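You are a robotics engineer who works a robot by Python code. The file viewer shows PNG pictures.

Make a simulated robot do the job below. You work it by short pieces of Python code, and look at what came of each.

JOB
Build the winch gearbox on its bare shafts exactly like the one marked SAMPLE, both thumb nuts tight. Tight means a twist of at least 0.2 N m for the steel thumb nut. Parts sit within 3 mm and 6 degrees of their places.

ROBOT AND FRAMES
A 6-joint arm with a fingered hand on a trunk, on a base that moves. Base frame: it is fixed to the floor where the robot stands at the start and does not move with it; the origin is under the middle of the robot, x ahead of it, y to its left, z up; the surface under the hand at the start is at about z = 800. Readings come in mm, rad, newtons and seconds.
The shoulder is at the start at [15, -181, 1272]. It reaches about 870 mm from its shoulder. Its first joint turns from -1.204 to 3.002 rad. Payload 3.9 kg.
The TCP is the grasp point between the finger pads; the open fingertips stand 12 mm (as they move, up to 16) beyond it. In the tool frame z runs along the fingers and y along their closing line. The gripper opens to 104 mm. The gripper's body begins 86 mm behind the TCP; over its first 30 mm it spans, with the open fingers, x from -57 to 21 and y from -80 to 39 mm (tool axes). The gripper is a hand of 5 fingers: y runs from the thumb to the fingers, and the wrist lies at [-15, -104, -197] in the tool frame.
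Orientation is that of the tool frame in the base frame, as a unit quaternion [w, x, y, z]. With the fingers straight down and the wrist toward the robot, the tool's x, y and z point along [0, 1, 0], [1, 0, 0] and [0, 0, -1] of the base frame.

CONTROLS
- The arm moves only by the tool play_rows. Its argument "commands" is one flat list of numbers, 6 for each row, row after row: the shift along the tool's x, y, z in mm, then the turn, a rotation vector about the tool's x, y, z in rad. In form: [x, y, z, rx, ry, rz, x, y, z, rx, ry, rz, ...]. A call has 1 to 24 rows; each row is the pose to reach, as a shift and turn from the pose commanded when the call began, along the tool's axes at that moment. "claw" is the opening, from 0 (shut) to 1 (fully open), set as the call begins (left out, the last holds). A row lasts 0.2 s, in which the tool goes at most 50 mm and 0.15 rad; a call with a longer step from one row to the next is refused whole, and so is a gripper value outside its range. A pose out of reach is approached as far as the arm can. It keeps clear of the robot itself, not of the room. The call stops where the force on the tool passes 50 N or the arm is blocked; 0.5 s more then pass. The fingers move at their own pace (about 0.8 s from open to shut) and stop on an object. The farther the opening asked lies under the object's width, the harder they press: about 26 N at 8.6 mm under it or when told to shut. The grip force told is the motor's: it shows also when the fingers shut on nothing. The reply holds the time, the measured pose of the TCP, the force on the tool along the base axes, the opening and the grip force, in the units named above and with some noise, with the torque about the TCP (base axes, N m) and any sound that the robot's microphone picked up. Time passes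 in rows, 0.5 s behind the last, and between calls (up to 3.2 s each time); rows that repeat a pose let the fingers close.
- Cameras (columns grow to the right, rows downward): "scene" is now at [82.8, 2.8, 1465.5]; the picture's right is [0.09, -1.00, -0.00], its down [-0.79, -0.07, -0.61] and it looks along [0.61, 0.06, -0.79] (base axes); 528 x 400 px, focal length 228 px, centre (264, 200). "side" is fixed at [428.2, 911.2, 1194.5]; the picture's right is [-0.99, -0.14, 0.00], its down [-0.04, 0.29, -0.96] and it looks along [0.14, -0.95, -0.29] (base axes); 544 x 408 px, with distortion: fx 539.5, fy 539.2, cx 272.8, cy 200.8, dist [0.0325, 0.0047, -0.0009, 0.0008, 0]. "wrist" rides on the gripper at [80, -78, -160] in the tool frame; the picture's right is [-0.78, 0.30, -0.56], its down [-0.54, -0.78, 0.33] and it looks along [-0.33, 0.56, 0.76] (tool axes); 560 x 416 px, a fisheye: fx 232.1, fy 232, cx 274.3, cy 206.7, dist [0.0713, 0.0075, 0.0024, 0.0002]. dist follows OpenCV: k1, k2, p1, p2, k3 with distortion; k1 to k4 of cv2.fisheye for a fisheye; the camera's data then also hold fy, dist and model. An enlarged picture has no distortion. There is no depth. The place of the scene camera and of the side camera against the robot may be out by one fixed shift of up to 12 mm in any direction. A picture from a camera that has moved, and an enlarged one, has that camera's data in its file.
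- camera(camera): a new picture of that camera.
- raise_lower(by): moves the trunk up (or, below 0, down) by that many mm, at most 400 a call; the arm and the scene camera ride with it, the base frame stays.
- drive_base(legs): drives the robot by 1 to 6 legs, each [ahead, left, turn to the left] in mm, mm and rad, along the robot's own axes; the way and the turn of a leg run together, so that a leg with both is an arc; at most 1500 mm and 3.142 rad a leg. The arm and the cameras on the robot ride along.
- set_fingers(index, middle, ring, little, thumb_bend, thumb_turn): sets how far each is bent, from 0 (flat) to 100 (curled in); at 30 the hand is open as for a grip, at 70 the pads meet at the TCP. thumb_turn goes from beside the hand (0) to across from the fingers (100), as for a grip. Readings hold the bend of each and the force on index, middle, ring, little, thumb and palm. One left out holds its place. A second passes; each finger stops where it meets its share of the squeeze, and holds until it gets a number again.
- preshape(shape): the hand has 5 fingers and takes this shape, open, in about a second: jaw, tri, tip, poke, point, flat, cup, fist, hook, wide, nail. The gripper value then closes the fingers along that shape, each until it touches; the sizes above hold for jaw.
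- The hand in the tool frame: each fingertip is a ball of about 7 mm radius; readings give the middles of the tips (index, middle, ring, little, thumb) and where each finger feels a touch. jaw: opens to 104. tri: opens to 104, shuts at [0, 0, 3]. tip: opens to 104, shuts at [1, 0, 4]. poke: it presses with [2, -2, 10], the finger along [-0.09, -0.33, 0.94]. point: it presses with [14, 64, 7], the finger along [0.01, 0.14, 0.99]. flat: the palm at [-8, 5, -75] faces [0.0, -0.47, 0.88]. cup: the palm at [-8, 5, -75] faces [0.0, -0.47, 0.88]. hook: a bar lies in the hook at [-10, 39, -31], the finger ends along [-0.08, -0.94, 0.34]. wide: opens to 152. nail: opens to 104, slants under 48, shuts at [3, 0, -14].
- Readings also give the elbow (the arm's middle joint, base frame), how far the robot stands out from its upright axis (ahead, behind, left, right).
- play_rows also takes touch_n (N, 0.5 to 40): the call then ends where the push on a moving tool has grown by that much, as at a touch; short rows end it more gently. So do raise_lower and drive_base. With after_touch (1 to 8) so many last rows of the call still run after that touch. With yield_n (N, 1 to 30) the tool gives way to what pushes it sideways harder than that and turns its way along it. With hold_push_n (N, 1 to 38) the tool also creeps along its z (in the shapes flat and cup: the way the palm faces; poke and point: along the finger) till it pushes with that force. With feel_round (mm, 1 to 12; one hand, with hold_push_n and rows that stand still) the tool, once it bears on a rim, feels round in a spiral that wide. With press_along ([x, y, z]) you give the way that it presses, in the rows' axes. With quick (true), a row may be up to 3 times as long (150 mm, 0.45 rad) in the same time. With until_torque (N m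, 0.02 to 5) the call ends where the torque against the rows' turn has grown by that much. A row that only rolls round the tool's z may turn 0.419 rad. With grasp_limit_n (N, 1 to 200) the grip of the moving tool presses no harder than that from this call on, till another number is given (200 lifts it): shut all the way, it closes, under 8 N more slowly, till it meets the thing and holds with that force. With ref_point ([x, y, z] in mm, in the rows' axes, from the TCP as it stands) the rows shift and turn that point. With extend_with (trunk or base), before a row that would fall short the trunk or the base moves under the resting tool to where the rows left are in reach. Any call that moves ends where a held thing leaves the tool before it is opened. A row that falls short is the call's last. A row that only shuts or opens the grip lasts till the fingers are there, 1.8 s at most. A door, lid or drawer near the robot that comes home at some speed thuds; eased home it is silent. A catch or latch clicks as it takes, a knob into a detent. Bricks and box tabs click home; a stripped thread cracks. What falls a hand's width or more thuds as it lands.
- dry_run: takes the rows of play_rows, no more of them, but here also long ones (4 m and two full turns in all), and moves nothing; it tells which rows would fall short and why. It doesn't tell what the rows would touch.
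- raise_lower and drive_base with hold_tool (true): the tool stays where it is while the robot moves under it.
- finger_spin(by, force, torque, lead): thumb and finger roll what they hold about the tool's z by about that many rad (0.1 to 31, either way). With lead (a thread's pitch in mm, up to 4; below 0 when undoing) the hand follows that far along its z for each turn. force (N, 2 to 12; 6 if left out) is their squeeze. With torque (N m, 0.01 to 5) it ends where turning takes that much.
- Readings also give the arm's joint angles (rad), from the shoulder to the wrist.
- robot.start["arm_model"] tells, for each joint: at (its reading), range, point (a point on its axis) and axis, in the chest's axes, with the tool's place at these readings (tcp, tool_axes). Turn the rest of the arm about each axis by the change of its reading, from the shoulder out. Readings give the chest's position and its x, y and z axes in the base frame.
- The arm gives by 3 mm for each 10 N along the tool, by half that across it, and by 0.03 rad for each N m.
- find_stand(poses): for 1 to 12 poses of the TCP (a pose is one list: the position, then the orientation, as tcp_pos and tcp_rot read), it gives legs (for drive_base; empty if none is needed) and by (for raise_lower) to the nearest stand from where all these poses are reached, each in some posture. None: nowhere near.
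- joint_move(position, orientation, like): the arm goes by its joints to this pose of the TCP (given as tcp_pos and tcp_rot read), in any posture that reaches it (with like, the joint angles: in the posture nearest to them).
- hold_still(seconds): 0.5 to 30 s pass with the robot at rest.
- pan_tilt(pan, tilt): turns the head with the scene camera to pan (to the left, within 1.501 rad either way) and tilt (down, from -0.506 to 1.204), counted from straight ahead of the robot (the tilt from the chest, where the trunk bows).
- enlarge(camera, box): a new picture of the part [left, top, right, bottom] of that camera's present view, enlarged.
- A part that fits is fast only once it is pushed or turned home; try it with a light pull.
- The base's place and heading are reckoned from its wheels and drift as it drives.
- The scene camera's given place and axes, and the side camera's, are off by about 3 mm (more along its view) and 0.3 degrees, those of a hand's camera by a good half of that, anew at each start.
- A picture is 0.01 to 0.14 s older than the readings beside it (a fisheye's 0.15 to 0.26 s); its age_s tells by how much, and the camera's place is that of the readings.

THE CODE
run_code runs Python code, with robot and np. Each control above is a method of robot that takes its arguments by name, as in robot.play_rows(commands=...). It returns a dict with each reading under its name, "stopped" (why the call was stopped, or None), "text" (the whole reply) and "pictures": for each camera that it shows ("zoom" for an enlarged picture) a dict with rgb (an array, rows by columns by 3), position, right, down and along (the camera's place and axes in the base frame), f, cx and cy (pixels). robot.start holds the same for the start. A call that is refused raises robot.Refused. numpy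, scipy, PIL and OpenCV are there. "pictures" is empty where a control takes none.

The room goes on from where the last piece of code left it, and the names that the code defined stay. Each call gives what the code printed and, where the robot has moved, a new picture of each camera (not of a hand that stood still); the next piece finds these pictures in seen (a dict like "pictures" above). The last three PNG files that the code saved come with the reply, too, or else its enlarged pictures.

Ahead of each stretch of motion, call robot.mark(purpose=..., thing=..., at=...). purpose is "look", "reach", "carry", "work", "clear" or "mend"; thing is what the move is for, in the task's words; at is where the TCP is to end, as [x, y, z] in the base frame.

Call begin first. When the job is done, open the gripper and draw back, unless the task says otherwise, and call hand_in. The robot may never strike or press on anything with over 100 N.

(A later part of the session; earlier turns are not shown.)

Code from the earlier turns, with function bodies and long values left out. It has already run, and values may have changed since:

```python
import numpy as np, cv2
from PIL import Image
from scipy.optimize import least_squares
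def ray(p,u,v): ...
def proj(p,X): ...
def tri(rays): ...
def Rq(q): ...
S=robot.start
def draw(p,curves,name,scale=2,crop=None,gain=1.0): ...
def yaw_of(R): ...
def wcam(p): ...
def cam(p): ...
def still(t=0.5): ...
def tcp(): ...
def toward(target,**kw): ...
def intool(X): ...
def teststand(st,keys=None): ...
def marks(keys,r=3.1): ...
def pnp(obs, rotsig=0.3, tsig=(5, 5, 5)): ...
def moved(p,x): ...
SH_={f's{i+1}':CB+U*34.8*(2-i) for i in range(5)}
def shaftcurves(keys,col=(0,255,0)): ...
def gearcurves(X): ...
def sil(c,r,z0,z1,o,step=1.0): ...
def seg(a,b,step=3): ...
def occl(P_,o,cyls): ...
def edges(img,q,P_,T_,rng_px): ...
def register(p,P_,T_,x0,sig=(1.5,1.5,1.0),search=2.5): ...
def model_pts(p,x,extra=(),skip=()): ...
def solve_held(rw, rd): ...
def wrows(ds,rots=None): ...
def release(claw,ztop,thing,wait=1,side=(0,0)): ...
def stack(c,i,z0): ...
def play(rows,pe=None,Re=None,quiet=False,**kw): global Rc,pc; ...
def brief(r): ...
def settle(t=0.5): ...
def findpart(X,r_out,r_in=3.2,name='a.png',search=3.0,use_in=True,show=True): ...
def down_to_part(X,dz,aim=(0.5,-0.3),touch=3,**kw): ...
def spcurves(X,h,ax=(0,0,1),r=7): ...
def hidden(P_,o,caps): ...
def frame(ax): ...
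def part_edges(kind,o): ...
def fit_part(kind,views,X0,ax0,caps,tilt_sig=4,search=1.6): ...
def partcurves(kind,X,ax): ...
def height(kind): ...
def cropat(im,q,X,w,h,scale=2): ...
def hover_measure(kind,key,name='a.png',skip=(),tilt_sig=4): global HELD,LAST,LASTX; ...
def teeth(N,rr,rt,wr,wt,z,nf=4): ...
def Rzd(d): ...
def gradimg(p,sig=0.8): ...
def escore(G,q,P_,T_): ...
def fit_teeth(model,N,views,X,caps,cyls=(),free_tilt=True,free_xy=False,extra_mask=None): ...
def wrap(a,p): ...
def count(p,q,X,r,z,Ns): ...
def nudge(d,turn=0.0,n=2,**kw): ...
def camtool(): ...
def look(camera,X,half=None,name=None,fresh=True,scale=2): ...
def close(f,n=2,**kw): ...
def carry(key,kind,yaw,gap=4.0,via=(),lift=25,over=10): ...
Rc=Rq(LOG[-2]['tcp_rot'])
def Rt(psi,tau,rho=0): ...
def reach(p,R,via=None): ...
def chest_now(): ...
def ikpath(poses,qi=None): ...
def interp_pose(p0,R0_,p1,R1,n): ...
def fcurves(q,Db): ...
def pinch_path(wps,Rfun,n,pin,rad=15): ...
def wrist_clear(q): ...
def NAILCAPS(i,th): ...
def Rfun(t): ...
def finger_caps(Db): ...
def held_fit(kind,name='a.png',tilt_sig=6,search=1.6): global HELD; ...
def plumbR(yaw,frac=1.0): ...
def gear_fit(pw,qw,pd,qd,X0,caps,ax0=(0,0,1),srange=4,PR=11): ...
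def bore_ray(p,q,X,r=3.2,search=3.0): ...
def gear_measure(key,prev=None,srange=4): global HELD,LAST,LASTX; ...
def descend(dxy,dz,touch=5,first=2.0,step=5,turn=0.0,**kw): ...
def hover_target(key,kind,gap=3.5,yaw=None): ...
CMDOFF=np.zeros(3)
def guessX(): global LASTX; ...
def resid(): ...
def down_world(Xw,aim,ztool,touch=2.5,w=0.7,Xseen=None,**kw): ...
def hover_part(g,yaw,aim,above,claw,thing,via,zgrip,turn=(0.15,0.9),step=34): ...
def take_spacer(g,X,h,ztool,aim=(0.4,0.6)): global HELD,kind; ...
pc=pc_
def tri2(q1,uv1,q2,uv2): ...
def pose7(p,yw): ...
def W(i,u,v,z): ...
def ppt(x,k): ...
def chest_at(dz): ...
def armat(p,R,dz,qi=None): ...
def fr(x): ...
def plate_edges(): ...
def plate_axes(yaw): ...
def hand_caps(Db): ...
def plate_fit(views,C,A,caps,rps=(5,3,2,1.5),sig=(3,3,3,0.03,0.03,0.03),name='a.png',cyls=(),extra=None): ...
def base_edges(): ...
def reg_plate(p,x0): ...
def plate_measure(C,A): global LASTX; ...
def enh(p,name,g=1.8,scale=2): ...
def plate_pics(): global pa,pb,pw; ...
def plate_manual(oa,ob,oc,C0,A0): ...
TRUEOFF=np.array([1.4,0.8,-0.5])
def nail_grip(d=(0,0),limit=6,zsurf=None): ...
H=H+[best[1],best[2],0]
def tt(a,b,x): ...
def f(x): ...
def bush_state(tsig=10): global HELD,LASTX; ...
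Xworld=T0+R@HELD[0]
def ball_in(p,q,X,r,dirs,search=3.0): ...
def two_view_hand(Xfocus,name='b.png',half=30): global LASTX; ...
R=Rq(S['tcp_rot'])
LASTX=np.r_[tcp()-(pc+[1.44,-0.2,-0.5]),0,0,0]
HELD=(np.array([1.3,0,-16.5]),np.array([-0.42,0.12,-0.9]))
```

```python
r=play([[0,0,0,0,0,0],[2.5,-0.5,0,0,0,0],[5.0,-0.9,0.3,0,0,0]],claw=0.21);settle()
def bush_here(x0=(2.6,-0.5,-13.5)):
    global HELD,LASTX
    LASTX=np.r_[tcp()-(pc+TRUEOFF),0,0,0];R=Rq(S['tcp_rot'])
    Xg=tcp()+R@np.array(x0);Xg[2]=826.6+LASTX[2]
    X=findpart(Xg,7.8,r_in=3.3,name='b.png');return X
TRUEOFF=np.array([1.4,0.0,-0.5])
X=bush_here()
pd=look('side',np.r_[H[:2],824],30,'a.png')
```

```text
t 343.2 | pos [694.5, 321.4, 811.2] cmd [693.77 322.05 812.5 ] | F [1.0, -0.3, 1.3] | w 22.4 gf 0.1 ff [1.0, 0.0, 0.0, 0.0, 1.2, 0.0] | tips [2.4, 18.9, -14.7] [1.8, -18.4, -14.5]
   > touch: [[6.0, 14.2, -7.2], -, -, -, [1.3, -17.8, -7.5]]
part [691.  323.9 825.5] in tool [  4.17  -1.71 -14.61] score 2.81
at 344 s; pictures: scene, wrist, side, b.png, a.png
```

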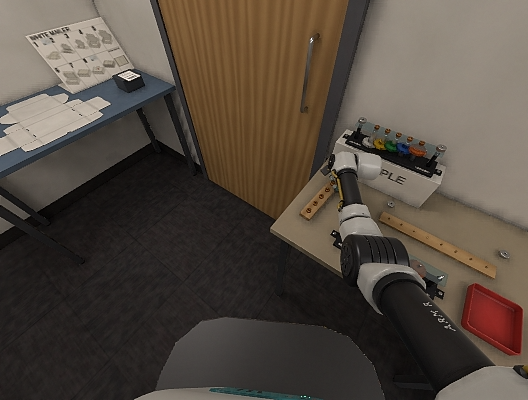

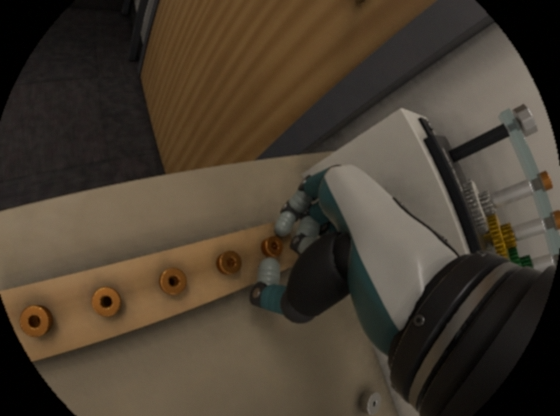

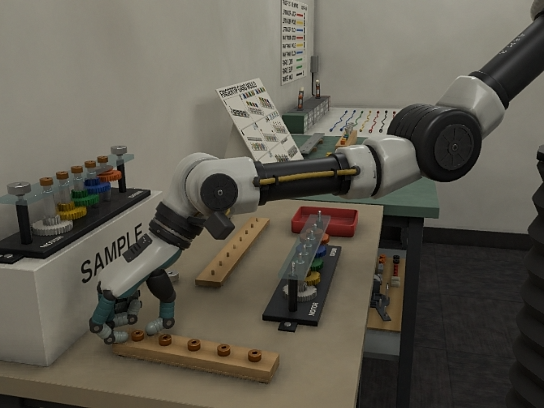

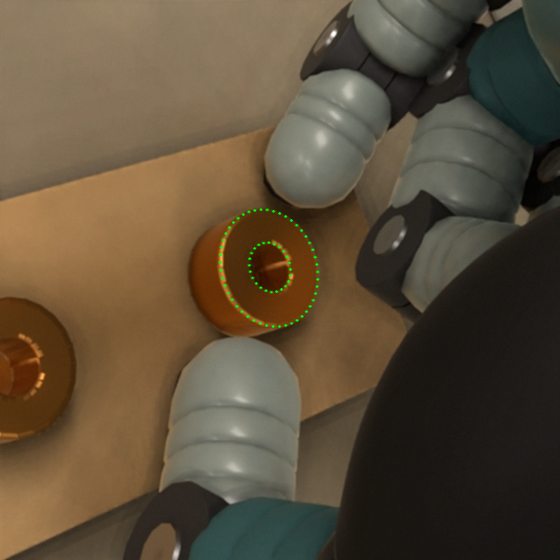

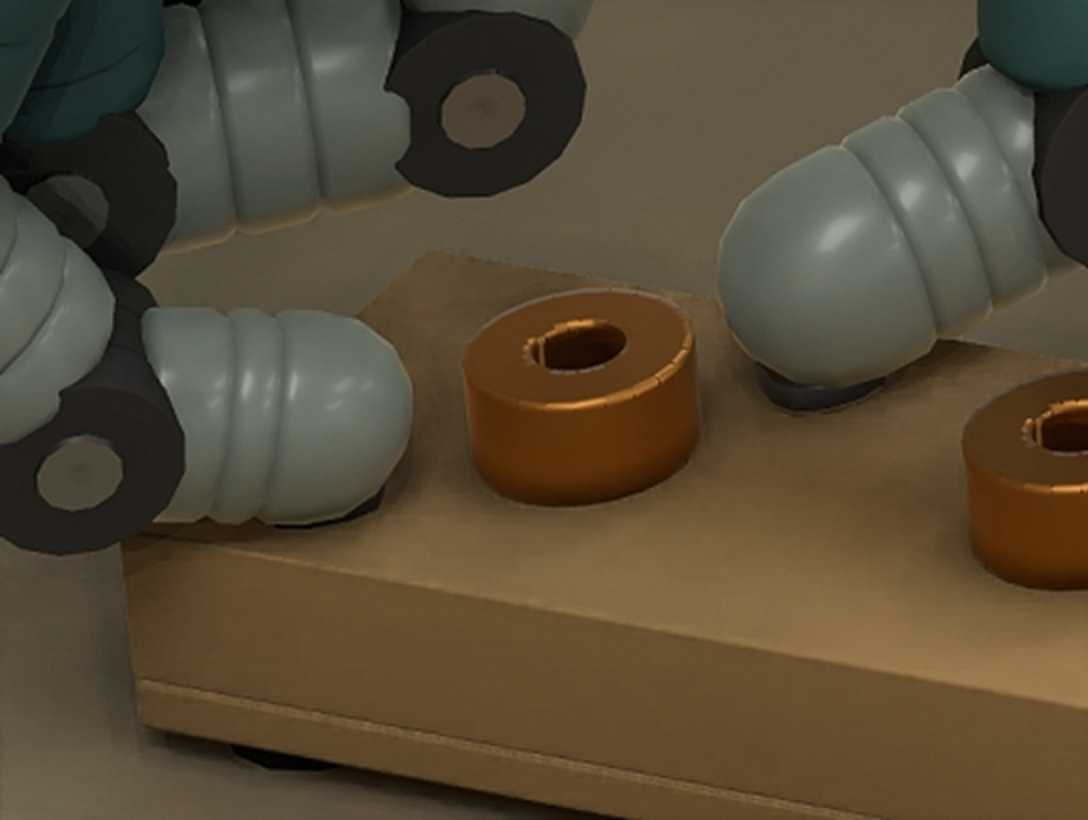

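```python
r=play([[1.0,-0.8,-0.7,0,0,0],[1.8,-1.4,-0.5,0,0,0],[1.8,-1.4,0.9,0,0,0]])
print(S['finger forces'],S.get('touch'))
Xg=tcp()+Rq(S['tcp_rot'])@np.array([2.6,-0.6,-15.4]);X=findpart(Xg,7.8,r_in=3.3,name='b.png')
```

```text
t 344.6 | pos [692.9, 321.3, 810.5] cmd [691.58 322.68 811.6 ] | F [1.0, -0.7, 2.7] | w 22.9 gf 0.1 ff [3.3, 0.0, 0.0, 0.0, 0.0, 0.0] | tips [2.1, 19.3, -14.2] [2.0, -19.2, -15.1]
   > touch: [[5.8, 14.4, -7.2], -, -, -, -]
[3.3, 0.0, 0.0, 0.0, 0.0, 0.0] [[5.8, 14.4, -7.2], None, None, None, None]
part [691.27 324.34 825.9 ] in tool [  3.44   0.51 -15.39] score 2.98
at 345 s; pictures: scene, wrist, side, b.png
```

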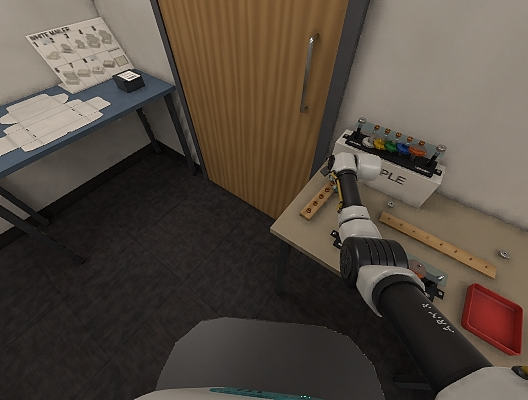

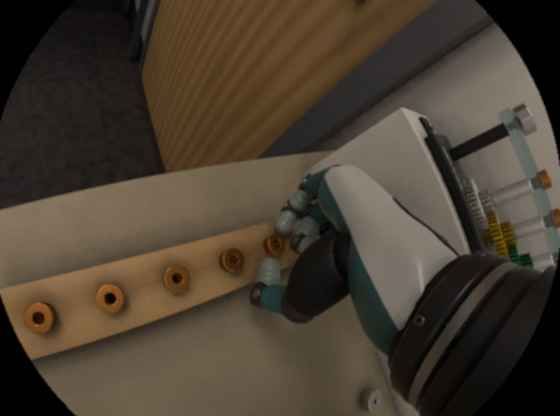

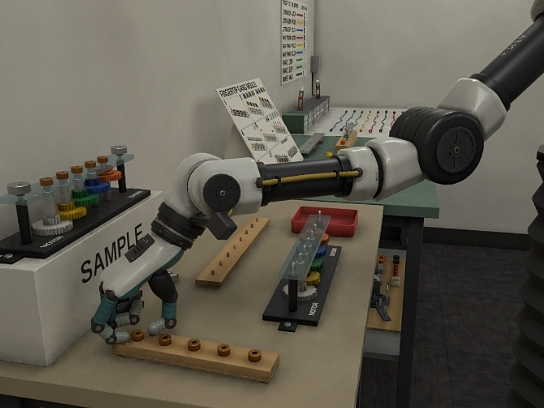

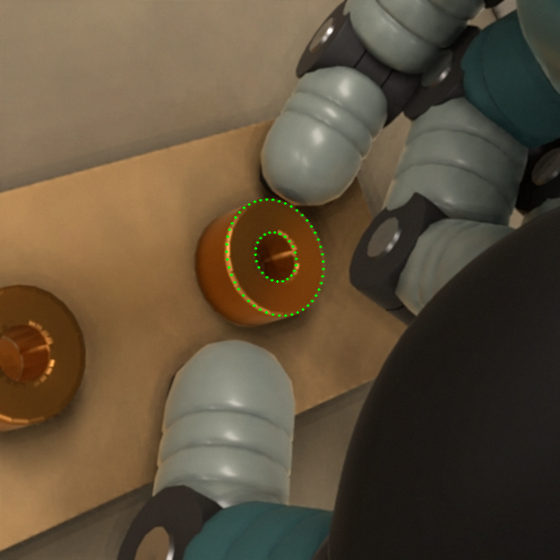

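```python
pd=look('side',np.array([615,338,812.]),100,'a.png')
pd=look('side',np.r_[H[:2],820],36,'b.png')
```

```text
at 345 s; pictures: a.png, b.png
```

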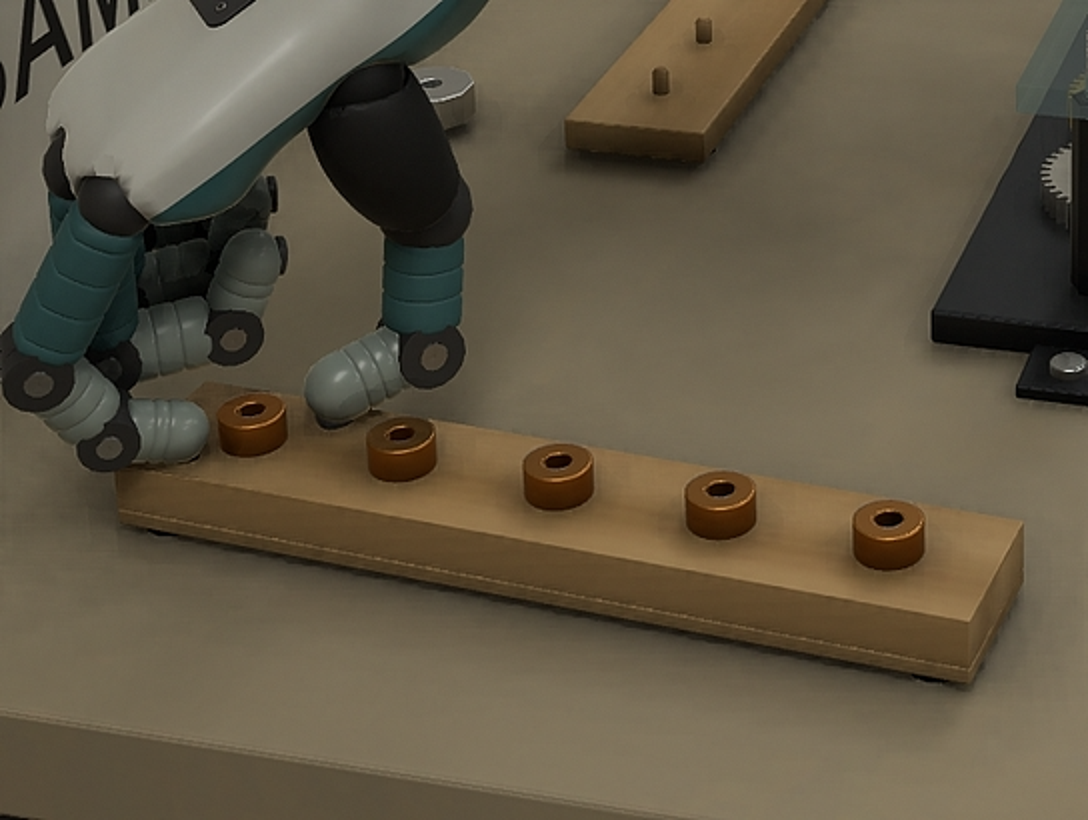

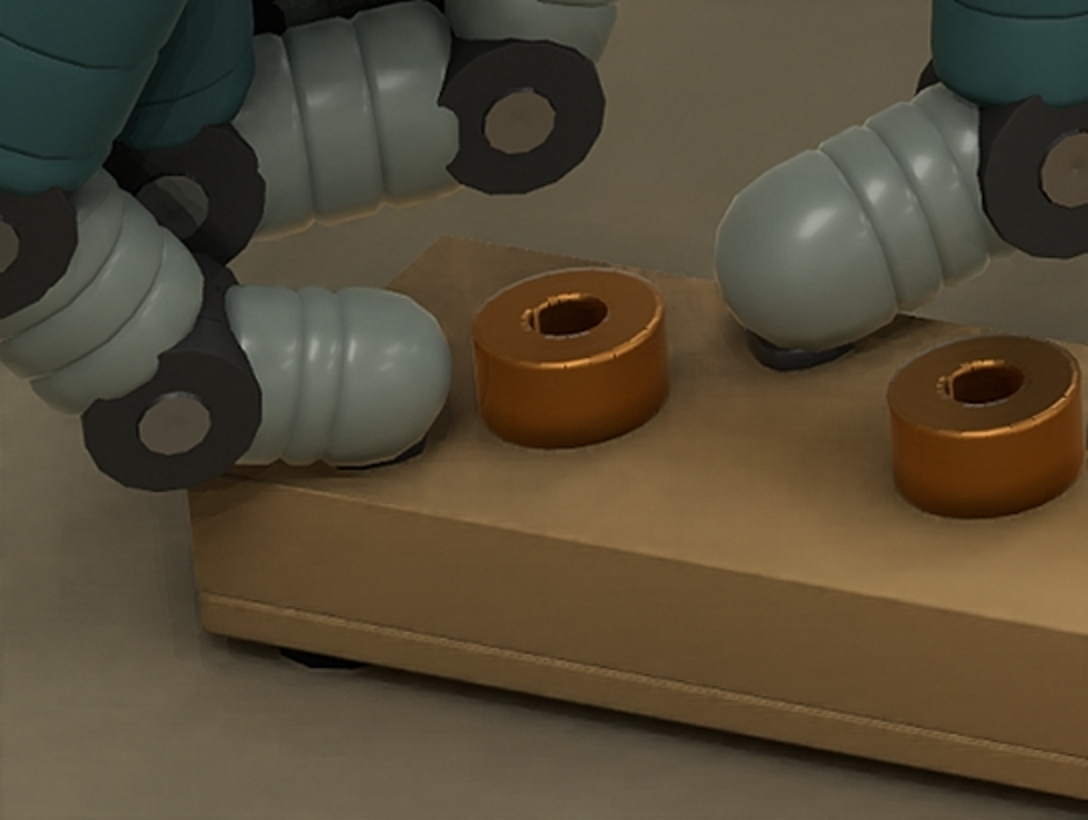

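```python
import inspect
print(pc, yaw_of(Rc))
import types
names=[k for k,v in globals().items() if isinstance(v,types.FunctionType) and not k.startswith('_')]
print(names)
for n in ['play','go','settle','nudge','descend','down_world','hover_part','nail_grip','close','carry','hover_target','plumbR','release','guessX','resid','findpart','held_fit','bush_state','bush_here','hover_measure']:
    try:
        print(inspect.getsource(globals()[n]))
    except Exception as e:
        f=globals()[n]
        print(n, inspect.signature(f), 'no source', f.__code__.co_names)
```

```text
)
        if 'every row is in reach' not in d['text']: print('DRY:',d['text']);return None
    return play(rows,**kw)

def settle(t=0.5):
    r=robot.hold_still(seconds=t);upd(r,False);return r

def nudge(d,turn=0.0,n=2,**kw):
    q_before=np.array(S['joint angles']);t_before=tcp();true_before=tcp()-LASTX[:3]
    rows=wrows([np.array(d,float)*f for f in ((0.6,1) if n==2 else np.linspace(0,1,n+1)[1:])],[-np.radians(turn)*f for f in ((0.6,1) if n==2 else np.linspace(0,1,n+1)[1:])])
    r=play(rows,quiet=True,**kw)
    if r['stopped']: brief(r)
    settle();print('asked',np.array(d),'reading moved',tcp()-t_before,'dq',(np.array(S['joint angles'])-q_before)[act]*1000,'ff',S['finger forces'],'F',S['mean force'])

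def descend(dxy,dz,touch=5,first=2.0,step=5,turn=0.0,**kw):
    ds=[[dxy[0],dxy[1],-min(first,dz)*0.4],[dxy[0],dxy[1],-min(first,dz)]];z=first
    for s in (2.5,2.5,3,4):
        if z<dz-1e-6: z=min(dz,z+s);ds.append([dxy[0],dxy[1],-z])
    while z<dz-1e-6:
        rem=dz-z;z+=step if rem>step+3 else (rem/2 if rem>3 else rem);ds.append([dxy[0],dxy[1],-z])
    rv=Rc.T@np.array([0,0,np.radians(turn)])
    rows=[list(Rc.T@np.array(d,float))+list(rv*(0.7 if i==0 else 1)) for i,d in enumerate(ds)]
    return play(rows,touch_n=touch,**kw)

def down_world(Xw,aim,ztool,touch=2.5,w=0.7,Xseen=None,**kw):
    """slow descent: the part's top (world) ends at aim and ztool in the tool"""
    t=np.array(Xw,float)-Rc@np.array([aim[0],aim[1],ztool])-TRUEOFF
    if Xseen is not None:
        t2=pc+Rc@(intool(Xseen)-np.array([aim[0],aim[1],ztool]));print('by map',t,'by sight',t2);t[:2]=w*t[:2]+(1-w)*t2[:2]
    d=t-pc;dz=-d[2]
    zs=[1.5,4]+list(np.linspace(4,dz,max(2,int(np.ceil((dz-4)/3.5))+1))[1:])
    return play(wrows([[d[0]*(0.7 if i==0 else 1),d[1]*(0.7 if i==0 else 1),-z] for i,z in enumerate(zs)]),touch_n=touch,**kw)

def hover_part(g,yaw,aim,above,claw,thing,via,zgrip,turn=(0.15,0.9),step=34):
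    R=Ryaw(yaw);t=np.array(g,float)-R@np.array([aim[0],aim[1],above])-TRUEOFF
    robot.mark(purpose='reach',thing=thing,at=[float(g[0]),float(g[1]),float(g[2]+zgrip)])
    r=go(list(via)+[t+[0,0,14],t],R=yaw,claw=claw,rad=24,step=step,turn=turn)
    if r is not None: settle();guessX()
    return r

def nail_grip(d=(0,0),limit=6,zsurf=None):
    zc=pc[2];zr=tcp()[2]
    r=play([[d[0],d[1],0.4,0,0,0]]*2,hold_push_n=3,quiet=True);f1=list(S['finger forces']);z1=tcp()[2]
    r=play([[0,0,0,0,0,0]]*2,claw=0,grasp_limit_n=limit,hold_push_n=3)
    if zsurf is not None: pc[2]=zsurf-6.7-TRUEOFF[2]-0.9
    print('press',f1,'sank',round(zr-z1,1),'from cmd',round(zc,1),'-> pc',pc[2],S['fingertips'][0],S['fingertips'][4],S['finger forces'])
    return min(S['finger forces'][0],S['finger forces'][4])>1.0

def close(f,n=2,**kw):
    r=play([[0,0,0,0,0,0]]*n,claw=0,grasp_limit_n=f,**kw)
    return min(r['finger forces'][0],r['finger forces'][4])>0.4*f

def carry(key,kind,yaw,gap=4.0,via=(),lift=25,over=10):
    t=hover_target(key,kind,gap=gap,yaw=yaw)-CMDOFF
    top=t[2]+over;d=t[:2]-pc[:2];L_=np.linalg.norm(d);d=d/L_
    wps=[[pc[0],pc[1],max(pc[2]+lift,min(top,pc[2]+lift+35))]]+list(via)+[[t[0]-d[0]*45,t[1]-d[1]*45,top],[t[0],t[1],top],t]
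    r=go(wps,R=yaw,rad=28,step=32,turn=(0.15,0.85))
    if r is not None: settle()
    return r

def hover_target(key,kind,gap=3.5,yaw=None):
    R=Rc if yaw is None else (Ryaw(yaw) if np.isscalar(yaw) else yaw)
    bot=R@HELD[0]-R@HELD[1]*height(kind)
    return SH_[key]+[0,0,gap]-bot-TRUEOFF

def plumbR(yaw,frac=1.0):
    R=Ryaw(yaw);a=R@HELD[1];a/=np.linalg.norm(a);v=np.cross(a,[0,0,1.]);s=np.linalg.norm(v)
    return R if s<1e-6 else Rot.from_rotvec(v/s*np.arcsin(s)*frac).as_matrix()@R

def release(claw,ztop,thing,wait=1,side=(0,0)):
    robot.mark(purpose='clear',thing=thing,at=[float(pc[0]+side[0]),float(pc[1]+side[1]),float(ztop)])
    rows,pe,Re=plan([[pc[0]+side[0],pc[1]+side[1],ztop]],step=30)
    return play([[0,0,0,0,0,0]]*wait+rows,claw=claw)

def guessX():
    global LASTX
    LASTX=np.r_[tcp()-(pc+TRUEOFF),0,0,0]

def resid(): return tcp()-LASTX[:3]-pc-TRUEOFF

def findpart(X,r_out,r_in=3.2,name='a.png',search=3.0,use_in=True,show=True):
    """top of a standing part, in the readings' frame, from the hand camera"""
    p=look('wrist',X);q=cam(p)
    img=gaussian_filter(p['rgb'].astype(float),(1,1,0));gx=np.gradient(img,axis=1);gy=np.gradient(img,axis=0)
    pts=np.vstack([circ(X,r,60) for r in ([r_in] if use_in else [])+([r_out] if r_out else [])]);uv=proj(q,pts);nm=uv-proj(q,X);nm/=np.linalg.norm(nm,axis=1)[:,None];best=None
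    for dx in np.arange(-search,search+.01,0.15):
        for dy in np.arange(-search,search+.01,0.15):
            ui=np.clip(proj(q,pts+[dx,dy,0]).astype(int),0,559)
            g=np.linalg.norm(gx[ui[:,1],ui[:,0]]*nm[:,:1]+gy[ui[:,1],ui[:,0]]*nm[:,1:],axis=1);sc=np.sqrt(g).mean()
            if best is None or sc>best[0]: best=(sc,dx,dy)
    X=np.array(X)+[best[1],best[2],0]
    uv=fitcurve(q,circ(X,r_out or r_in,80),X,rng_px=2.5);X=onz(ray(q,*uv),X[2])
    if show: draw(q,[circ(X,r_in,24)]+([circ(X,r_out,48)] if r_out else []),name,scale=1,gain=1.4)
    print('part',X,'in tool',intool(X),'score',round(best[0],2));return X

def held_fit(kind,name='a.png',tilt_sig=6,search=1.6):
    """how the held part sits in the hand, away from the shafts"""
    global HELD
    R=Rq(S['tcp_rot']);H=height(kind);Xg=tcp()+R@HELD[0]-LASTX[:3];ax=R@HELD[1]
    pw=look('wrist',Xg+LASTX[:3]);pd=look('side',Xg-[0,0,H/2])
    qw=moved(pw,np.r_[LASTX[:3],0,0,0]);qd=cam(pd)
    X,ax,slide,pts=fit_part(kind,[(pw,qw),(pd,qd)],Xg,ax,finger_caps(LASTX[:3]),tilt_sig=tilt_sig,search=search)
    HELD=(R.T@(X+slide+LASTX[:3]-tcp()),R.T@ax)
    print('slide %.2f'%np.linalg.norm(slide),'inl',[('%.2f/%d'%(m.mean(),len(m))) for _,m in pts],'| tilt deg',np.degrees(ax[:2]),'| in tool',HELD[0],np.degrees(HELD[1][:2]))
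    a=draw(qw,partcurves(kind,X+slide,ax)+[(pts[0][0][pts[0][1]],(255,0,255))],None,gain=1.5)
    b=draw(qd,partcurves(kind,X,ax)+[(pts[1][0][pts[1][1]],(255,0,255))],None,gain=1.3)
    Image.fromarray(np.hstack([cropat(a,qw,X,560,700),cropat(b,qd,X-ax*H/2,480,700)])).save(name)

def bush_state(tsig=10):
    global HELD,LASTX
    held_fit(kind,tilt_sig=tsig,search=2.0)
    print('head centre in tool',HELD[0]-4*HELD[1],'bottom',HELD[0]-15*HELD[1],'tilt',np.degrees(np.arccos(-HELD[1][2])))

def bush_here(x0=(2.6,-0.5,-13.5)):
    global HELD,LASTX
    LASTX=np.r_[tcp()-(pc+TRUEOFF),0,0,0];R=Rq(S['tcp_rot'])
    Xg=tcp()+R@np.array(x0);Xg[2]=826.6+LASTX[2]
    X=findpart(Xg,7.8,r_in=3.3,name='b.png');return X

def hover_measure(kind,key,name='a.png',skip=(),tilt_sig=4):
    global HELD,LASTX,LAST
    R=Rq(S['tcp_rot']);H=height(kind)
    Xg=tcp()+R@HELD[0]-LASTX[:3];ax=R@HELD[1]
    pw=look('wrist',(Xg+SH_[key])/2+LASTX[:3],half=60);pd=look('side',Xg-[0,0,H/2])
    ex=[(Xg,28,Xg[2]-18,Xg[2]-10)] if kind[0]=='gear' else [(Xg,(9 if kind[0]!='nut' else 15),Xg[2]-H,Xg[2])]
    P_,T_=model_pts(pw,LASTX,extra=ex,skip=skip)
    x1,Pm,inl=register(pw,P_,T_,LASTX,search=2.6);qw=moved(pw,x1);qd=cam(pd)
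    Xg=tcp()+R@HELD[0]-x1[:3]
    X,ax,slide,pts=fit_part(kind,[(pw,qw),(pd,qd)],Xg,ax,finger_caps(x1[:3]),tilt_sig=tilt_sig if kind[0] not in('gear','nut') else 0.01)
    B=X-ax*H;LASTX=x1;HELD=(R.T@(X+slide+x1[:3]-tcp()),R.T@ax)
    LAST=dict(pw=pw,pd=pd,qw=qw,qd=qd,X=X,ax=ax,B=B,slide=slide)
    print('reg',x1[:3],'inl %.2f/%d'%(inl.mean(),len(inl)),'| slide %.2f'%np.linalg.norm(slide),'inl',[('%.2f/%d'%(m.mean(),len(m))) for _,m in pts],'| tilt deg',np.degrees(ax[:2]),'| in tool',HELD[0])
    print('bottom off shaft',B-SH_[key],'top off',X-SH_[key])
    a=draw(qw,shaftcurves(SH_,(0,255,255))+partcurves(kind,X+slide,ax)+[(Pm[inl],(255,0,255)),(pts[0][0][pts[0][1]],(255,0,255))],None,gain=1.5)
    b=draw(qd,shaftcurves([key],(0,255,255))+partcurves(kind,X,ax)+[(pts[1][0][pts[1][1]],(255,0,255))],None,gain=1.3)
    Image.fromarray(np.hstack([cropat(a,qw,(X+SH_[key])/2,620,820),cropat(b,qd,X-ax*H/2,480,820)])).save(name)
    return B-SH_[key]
at 345 s; pictures: none, as the robot has not moved
```

```python
print(pc, yaw_of(Rc), TRUEOFF, CMDOFF, LASTX)
print(names)
```

```text
[691.58 322.68 811.6 ] 36.000000000000014 [ 1.4  0.  -0.5] [0. 0. 0.] [-0.27 -0.45 -1.1   0.    0.    0.  ]
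['zoom', 'least_squares', 'ray', 'proj', 'tri', 'onz', 'R2', 'Ryaw', 'quat', 'Rq', 'pose', 'fk', 'ik', 'tochest', 'margin', 'rep', 'allik', 'wsmap', 'fkb', 'ikb', 'in_stand', 'rel', 'marg2', 'upd', 'f', 'evalstand', 'ikbest', 'map_coordinates', 'gaussian_filter', 'rawproj', 'refresh', 'look', 'camtype', 'corrected', 'unpack', 'bres', 'ba', 'grp', 'tipsB', 'circ', 'draw', 'ba2', 'rob', 'ba3', 'yaw_of', 'smoothpath', 'plan', 'flat', 'brief', 'play', 'go', 'wcam', 'cam', 'RC', 'gear_pts', 'bil', 'fitcurve', 'hole', 'still', 'tcp', 'toward', 'intool', 'teststand', 'marks', 'pnp', 'moved', 'shaftcurves', 'gearcurves', 'sil', 'seg', 'occl', 'edges', 'register', 'model_pts', 'solve_held', 'wrows', 'descend', 'release', 'stack', 'settle', 'findpart', 'down_to_part', 'spcurves', 'finger_caps', 'hidden', 'frame', 'part_edges', 'fit_part', 'partcurves', 'height', 'cropat', 'hover_measure', 'hover_target', 'minimize', 'teeth', 'Rzd', 'gradimg', 'escore', 'fit_teeth', 'wrap', 'gear_measure', 'count', 'nudge', 'camtool', 'close', 'carry', 'Rt', 'reach', 'chest_now', 'ikpath', 'interp_pose', 'fcurves', 'pinch_path', 'wrist_clear', 'NAILCAPS', 'fn', 'Rfun', 'held_fit', 'plumbR', 'gear_fit', 'bore_ray', 'guessX', 'resid', 'down_world', 'hover_part', 'take_spacer', 'tri2', 'pose7', 'W', 'ppt', 'chest_at', 'armat', 'fr', 'plate_edges', 'plate_axes', 'hand_caps', 'plate_fit', 'base_edges', 'reg_plate', 'plate_measure', 'enh', 'plate_pics', 'plate_manual', 'nail_grip', 'tt', 'bush_state', 'ball_in', 'two_view_hand', 'bush_here']
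at 345 s; pictures: none, as the robot has not moved
```

```python
print(S['text'])
X=bush_here((3.4,0.5,-15.4))
pd=look('side',X-[0,0,5],half=35,name='c.png')
p=robot.camera(camera='scene');Image.fromarray(p['pictures']['scene']['rgb']).resize((1056,800),Image.BICUBIC).save('d.png')
```

```text
clock: 344.6
tcp_pos: [692.9, 321.3, 810.5]
tcp_rot: [0.0, 0.455, 0.89, 0.002]
force: [1.0, -0.7, 2.7]
wrist_torque: [0.05, -0.03, 0.0]
width: 22.9
gripper_force: 0.1
shape: nail
bend: [72.0, 93.0, 95.0, 96.0, 50.0, 100.0]
finger forces: [3.3, 0.0, 0.0, 0.0, 0.0, 0.0]
fingertips: [[2.1, 19.3, -14.2], [-7.4, -4.0, -48.5], [-24.7, -6.6, -55.1], [-35.8, -8.2, -60.8], [2.0, -19.2, -15.1]]
touch: [[5.8, 14.4, -7.2], -, -, -, -]
joint angles: [0.798, -0.028, 0.0, 0.784, 0.098, -0.918, -0.195]
elbow: [315.3, 166.7, 1050.8]
joints allow a turn about the tool's z of: [1.047, -0.349]
trunk travel left (down, up): [-370.0, 87.0]
robot x, y, heading: [-1.1, 200.9, 0.45]
stands out: [735.0, 309.0, 285.0, 293.0]
chest position: [-19.3, 190.8, 1266.2]
chest axes: [[0.8996, 0.4361, -0.0234], [-0.4362, 0.8999, 0.0021], [0.0219, 0.0083, 0.9997]]
head pan, tilt: [0.089, 0.89]
part [691.19 324.36 826.  ] in tool [  3.51   0.46 -15.49] score 3.0
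at 345 s; pictures: b.png, c.png, d.png
```

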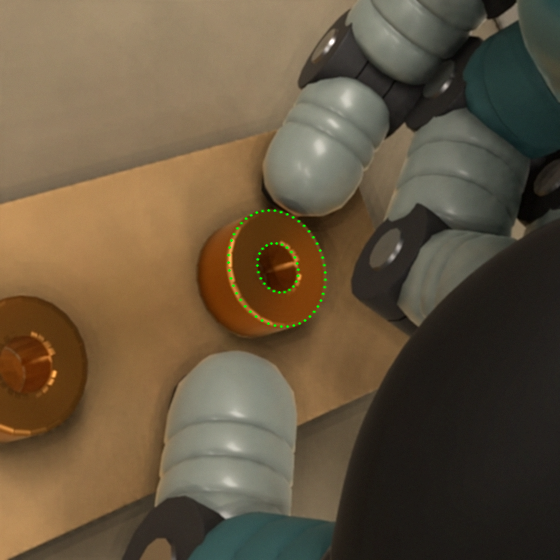

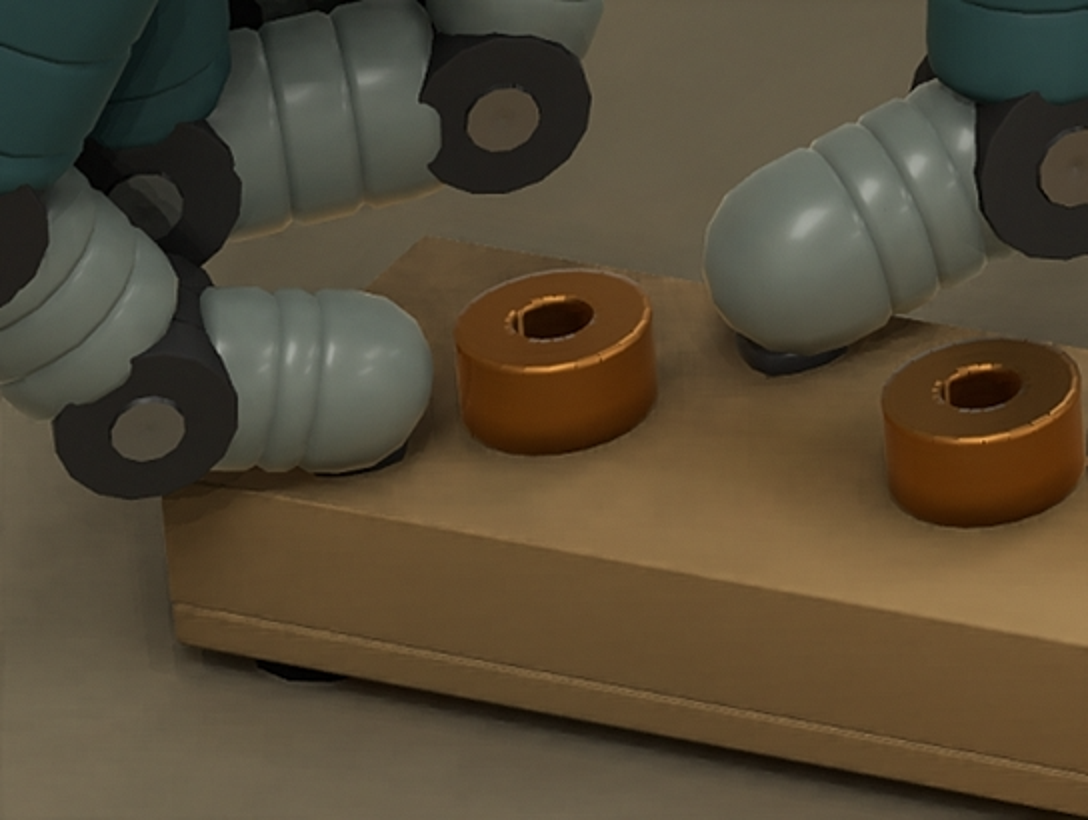

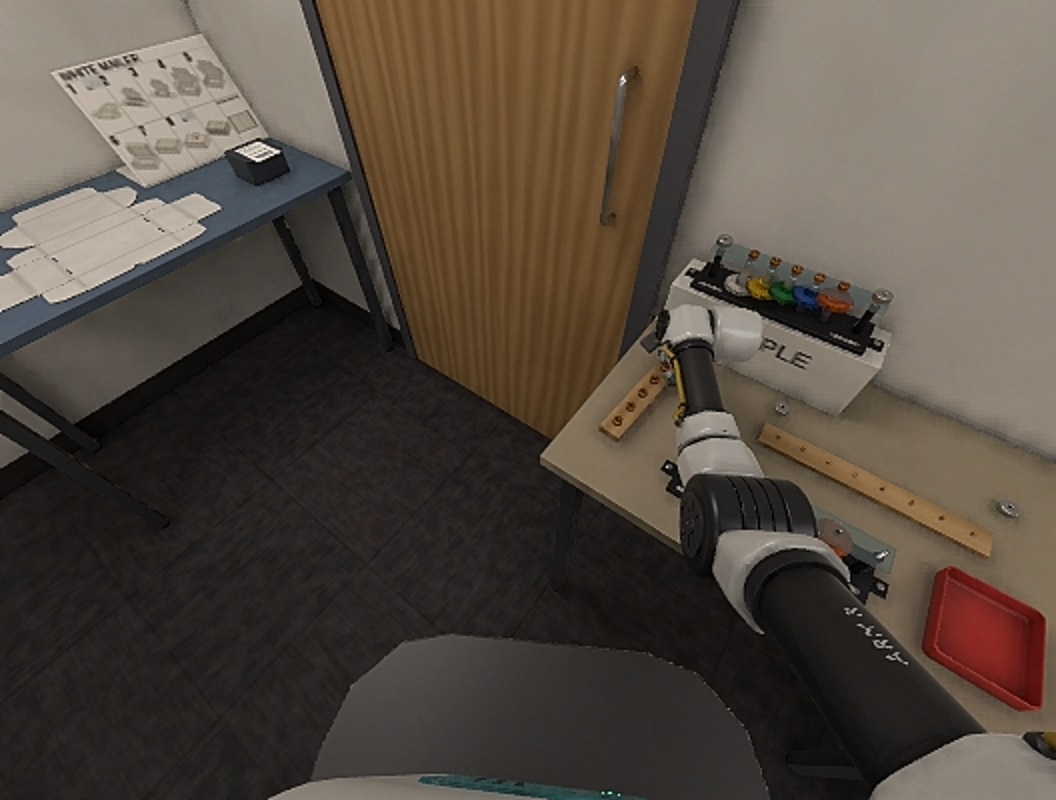

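```python
robot.mark(purpose='reach',thing='bronze bushing',at=[float(v) for v in tcp()])
r=play([[0.6,0.5,0,0,0,0]]*3,claw=0,grasp_limit_n=6,hold_push_n=3)
print(S['text'])
```

```text
t 346.4 | pos [691.9, 323.6, 809.5] cmd [691.63 323.46 809.5 ] | F [-0.8, 1.0, 3.7] | w 15.3 gf 5.1 ff [3.3, 0.1, 0.0, 0.0, 1.4, 0.0] | tips [3.1, 13.7, -15.4] [2.2, -14.2, -16.0]
   > mean force: [-0.25, 0.35, 2.04]
   > touch: [[5.8, 14.8, -9.4], -, -, -, [1.4, -8.9, -14.3]]
clock: 346.4
tcp_pos: [691.9, 323.6, 809.5]
tcp_rot: [0.001, 0.455, 0.891, 0.003]
force: [-0.8, 1.0, 3.7]
mean force: [-0.25, 0.35, 2.04]
wrist_torque: [0.02, -0.06, 0.02]
width: 15.3
gripper_force: 5.1
shape: nail
bend: [73.0, 97.0, 99.0, 100.0, 50.0, 100.0]
finger forces: [3.3, 0.1, 0.0, 0.0, 1.4, 0.0]
fingertips: [[3.1, 13.7, -15.4], [-7.5, -4.0, -54.4], [-24.9, -6.3, -61.4], [-35.3, -6.6, -67.2], [2.2, -14.2, -16.0]]
touch: [[5.8, 14.8, -9.4], -, -, -, [1.4, -8.9, -14.3]]
joint angles: [0.803, -0.028, 0.0, 0.77, 0.099, -0.908, -0.197]
elbow: [321.4, 169.3, 1051.7]
joints allow a turn about the tool's z of: [1.047, -0.349]
trunk travel left (down, up): [-370.0, 87.0]
robot x, y, heading: [-1.2, 201.0, 0.45]
stands out: [733.0, 309.0, 285.0, 293.0]
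chest position: [-20.7, 191.2, 1265.2]
chest axes: [[0.8995, 0.4363, -0.0231], [-0.4363, 0.8998, 0.0016], [0.0215, 0.0086, 0.9997]]
head pan, tilt: [0.089, 0.89]
at 346 s; pictures: scene, wrist, side
```

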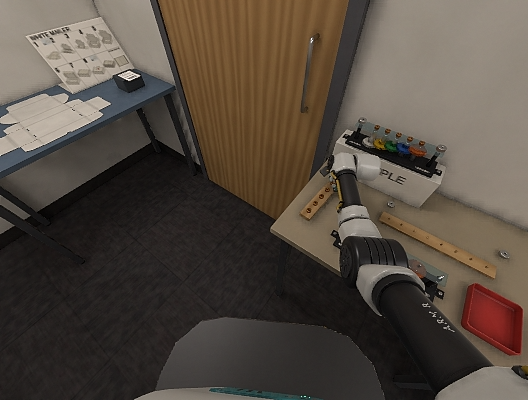

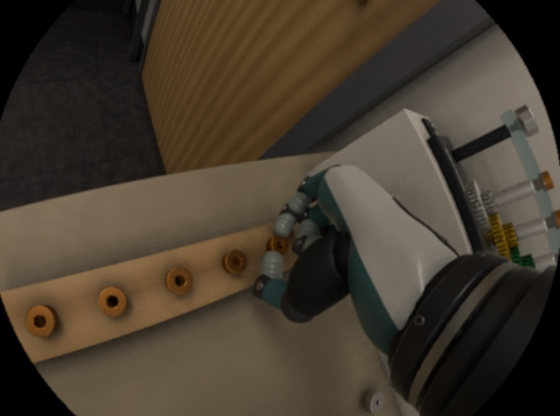

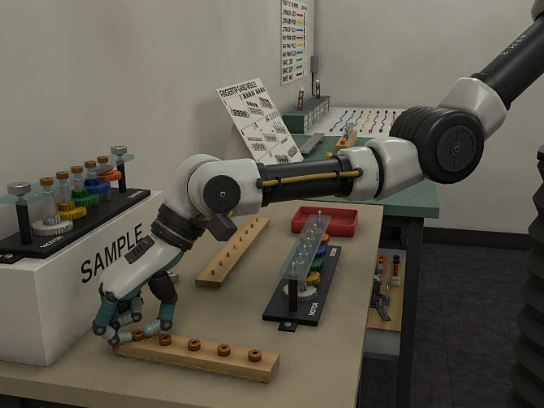

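```python
Xb=np.array([692.9,323.5,824])
pw=look('wrist',Xb,half=35,name='b.png');pd=look('side',Xb,half=30,name='c.png')
```

```text
at 346 s; pictures: b.png, c.png
```

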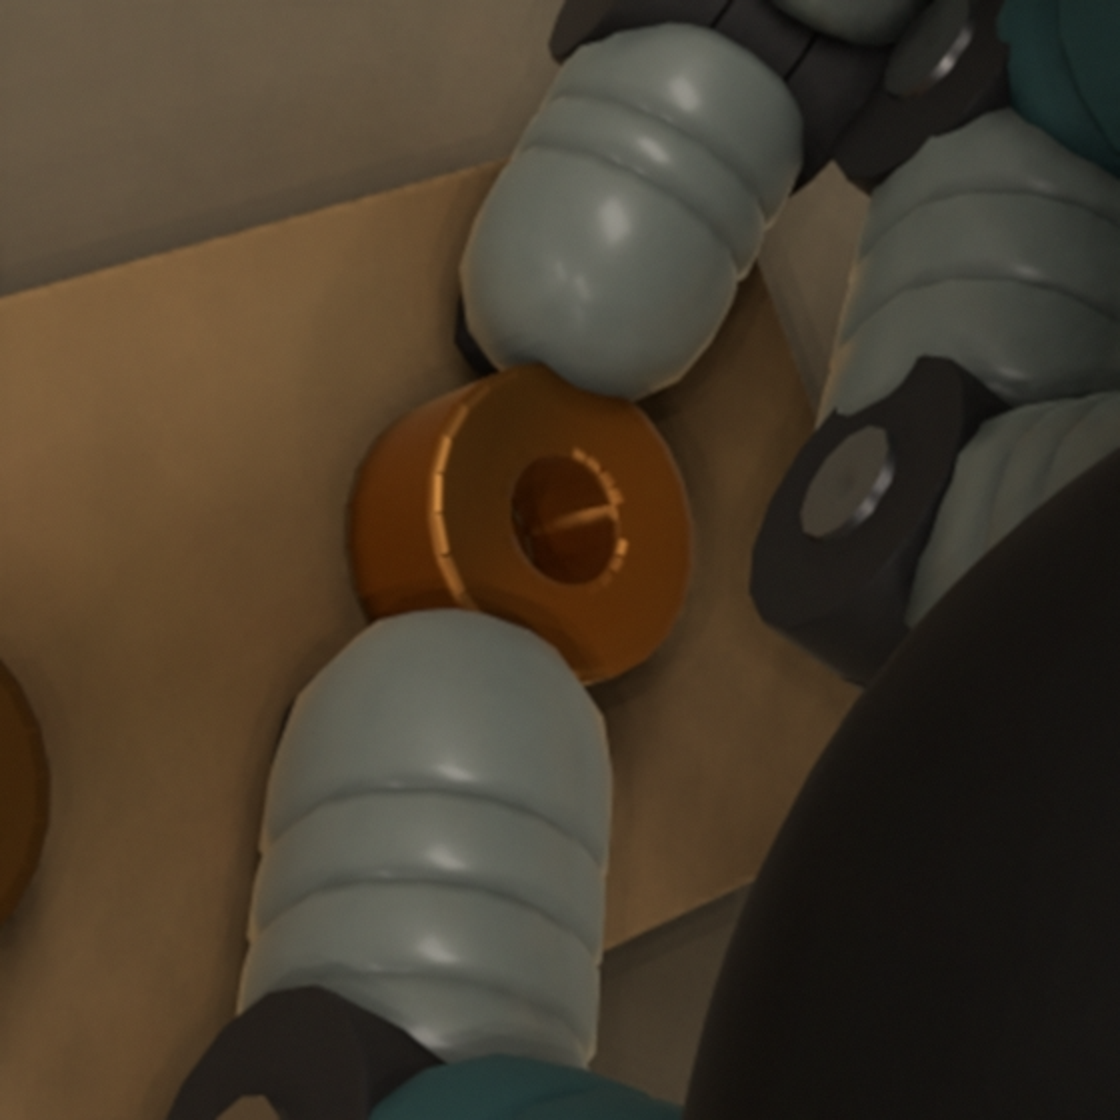

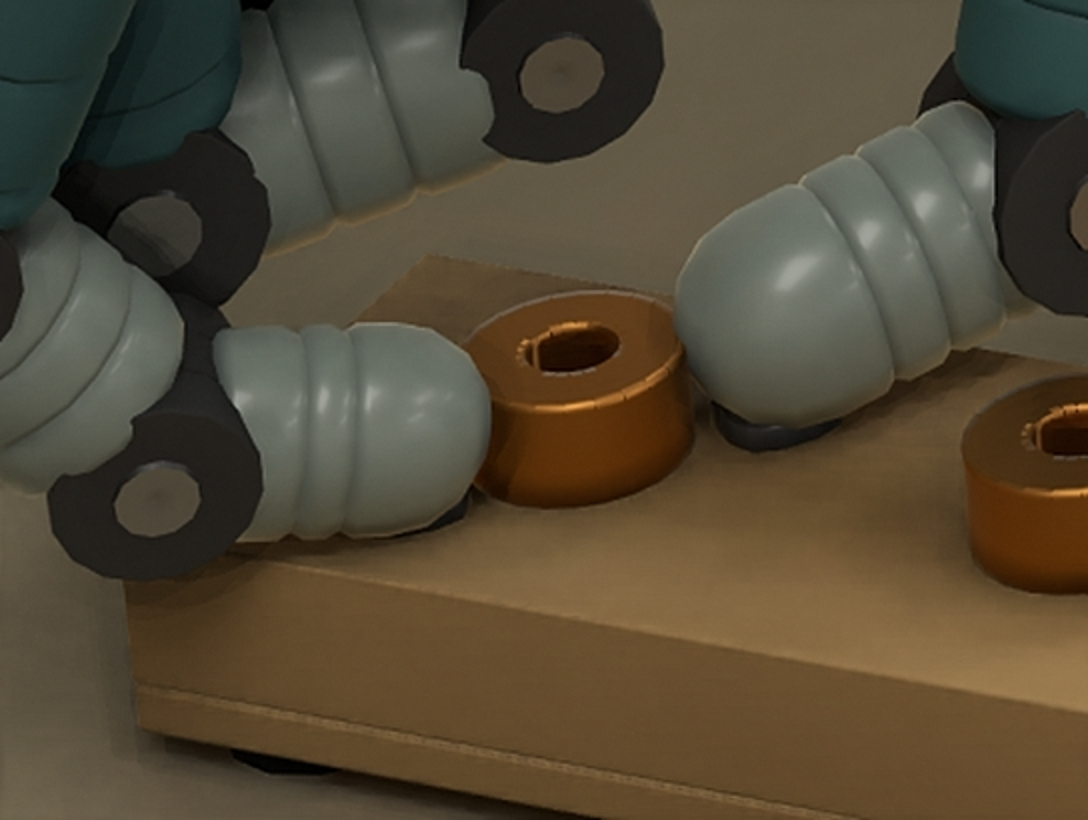

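```python
kind=('bush',)
robot.mark(purpose='carry',thing='bronze bushing',at=[float(SH_['s5'][0]),float(SH_['s5'][1]),866.0])
pc[2]=810.6
r=play(wrows([[0,0,z] for z in (1.5,4,9,15,20)]))
settle();print(S['finger forces'],S['touch'],S['fingertips'][0],S['fingertips'][4],S['width'],S['gripper_force'])
guessX();print(LASTX)
HELD=(np.array([2.9,-0.3,-15.0]),np.array([0,0,-1.]))
bush_state()
```

```text
t 347.9 | pos [692.8, 322.8, 827.7] cmd [691.63 323.46 830.6 ] | F [0.6, -0.8, 0.5] | w 13.4 gf 3.0 ff [1.6, 0.0, 0.0, 0.0, 1.6, 0.0] | tips [3.5, 13.9, -14.2] [2.8, -13.1, -14.3]
   > touch: [[1.2, 8.2, -13.6], -, -, -, [1.1, -7.7, -15.1]]
[1.6, 0.0, 0.0, 0.0, 1.6, 0.0] [[0.6, 8.7, -13.6], None, None, None, [0.6, -5.8, -14.7]] [3.5, 13.9, -14.2] [2.8, -13.1, -14.3] 13.4 2.8
[-0.23 -0.46 -2.5   0.    0.    0.  ]
slide 0.61 inl ['0.63/91', '0.53/120'] | tilt deg [0.75 0.48] | in tool [ -0.11   0.97 -13.35] [-0.05  1.15]
head centre in tool [-0.11  0.89 -9.36] bottom [-0.1   0.67  1.64] tilt 1.1465471900959738
at 348 s; pictures: scene, wrist, side, a.png
```

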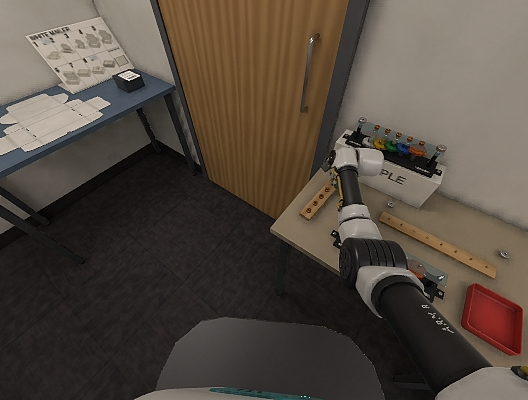

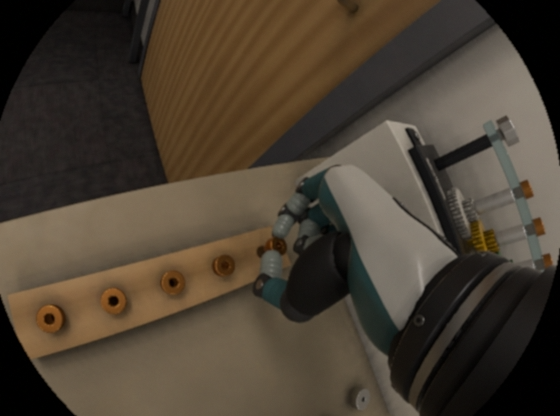

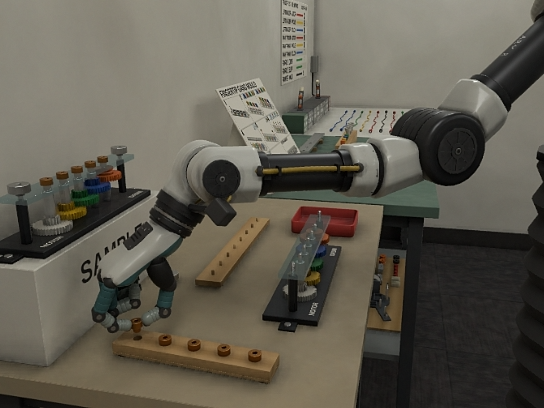

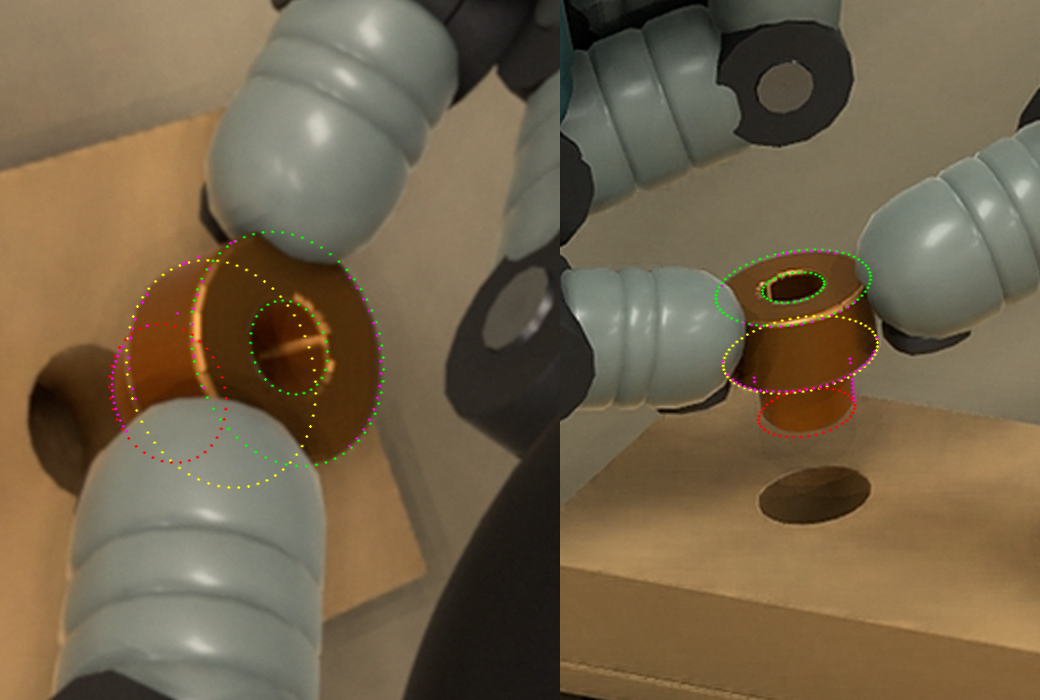

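```python
two_view_hand(tcp()+[0,0,12],name='b.png')
held_fit(kind,tilt_sig=10,search=2.0)
print(S['fingertips'],S['touch'])
```

```text
balls in tool [array([  2.97,  13.22, -12.9 ]), array([  2.57, -13.7 , -14.47])] true-cmd [ 1.35  0.34 -1.11] res 0.02
slide 0.21 inl ['0.54/81', '0.48/117'] | tilt deg [0.82 1.28] | in tool [  0.2   0.7 -14. ] [0.55 1.67]
[[3.5, 13.9, -14.2], [-8.0, -3.3, -54.2], [-24.9, -6.3, -61.4], [-35.3, -6.6, -67.2], [2.8, -13.1, -14.3]] [[0.6, 8.7, -13.6], None, None, None, [0.6, -5.8, -14.7]]
at 348 s; pictures: b.png, a.png
```

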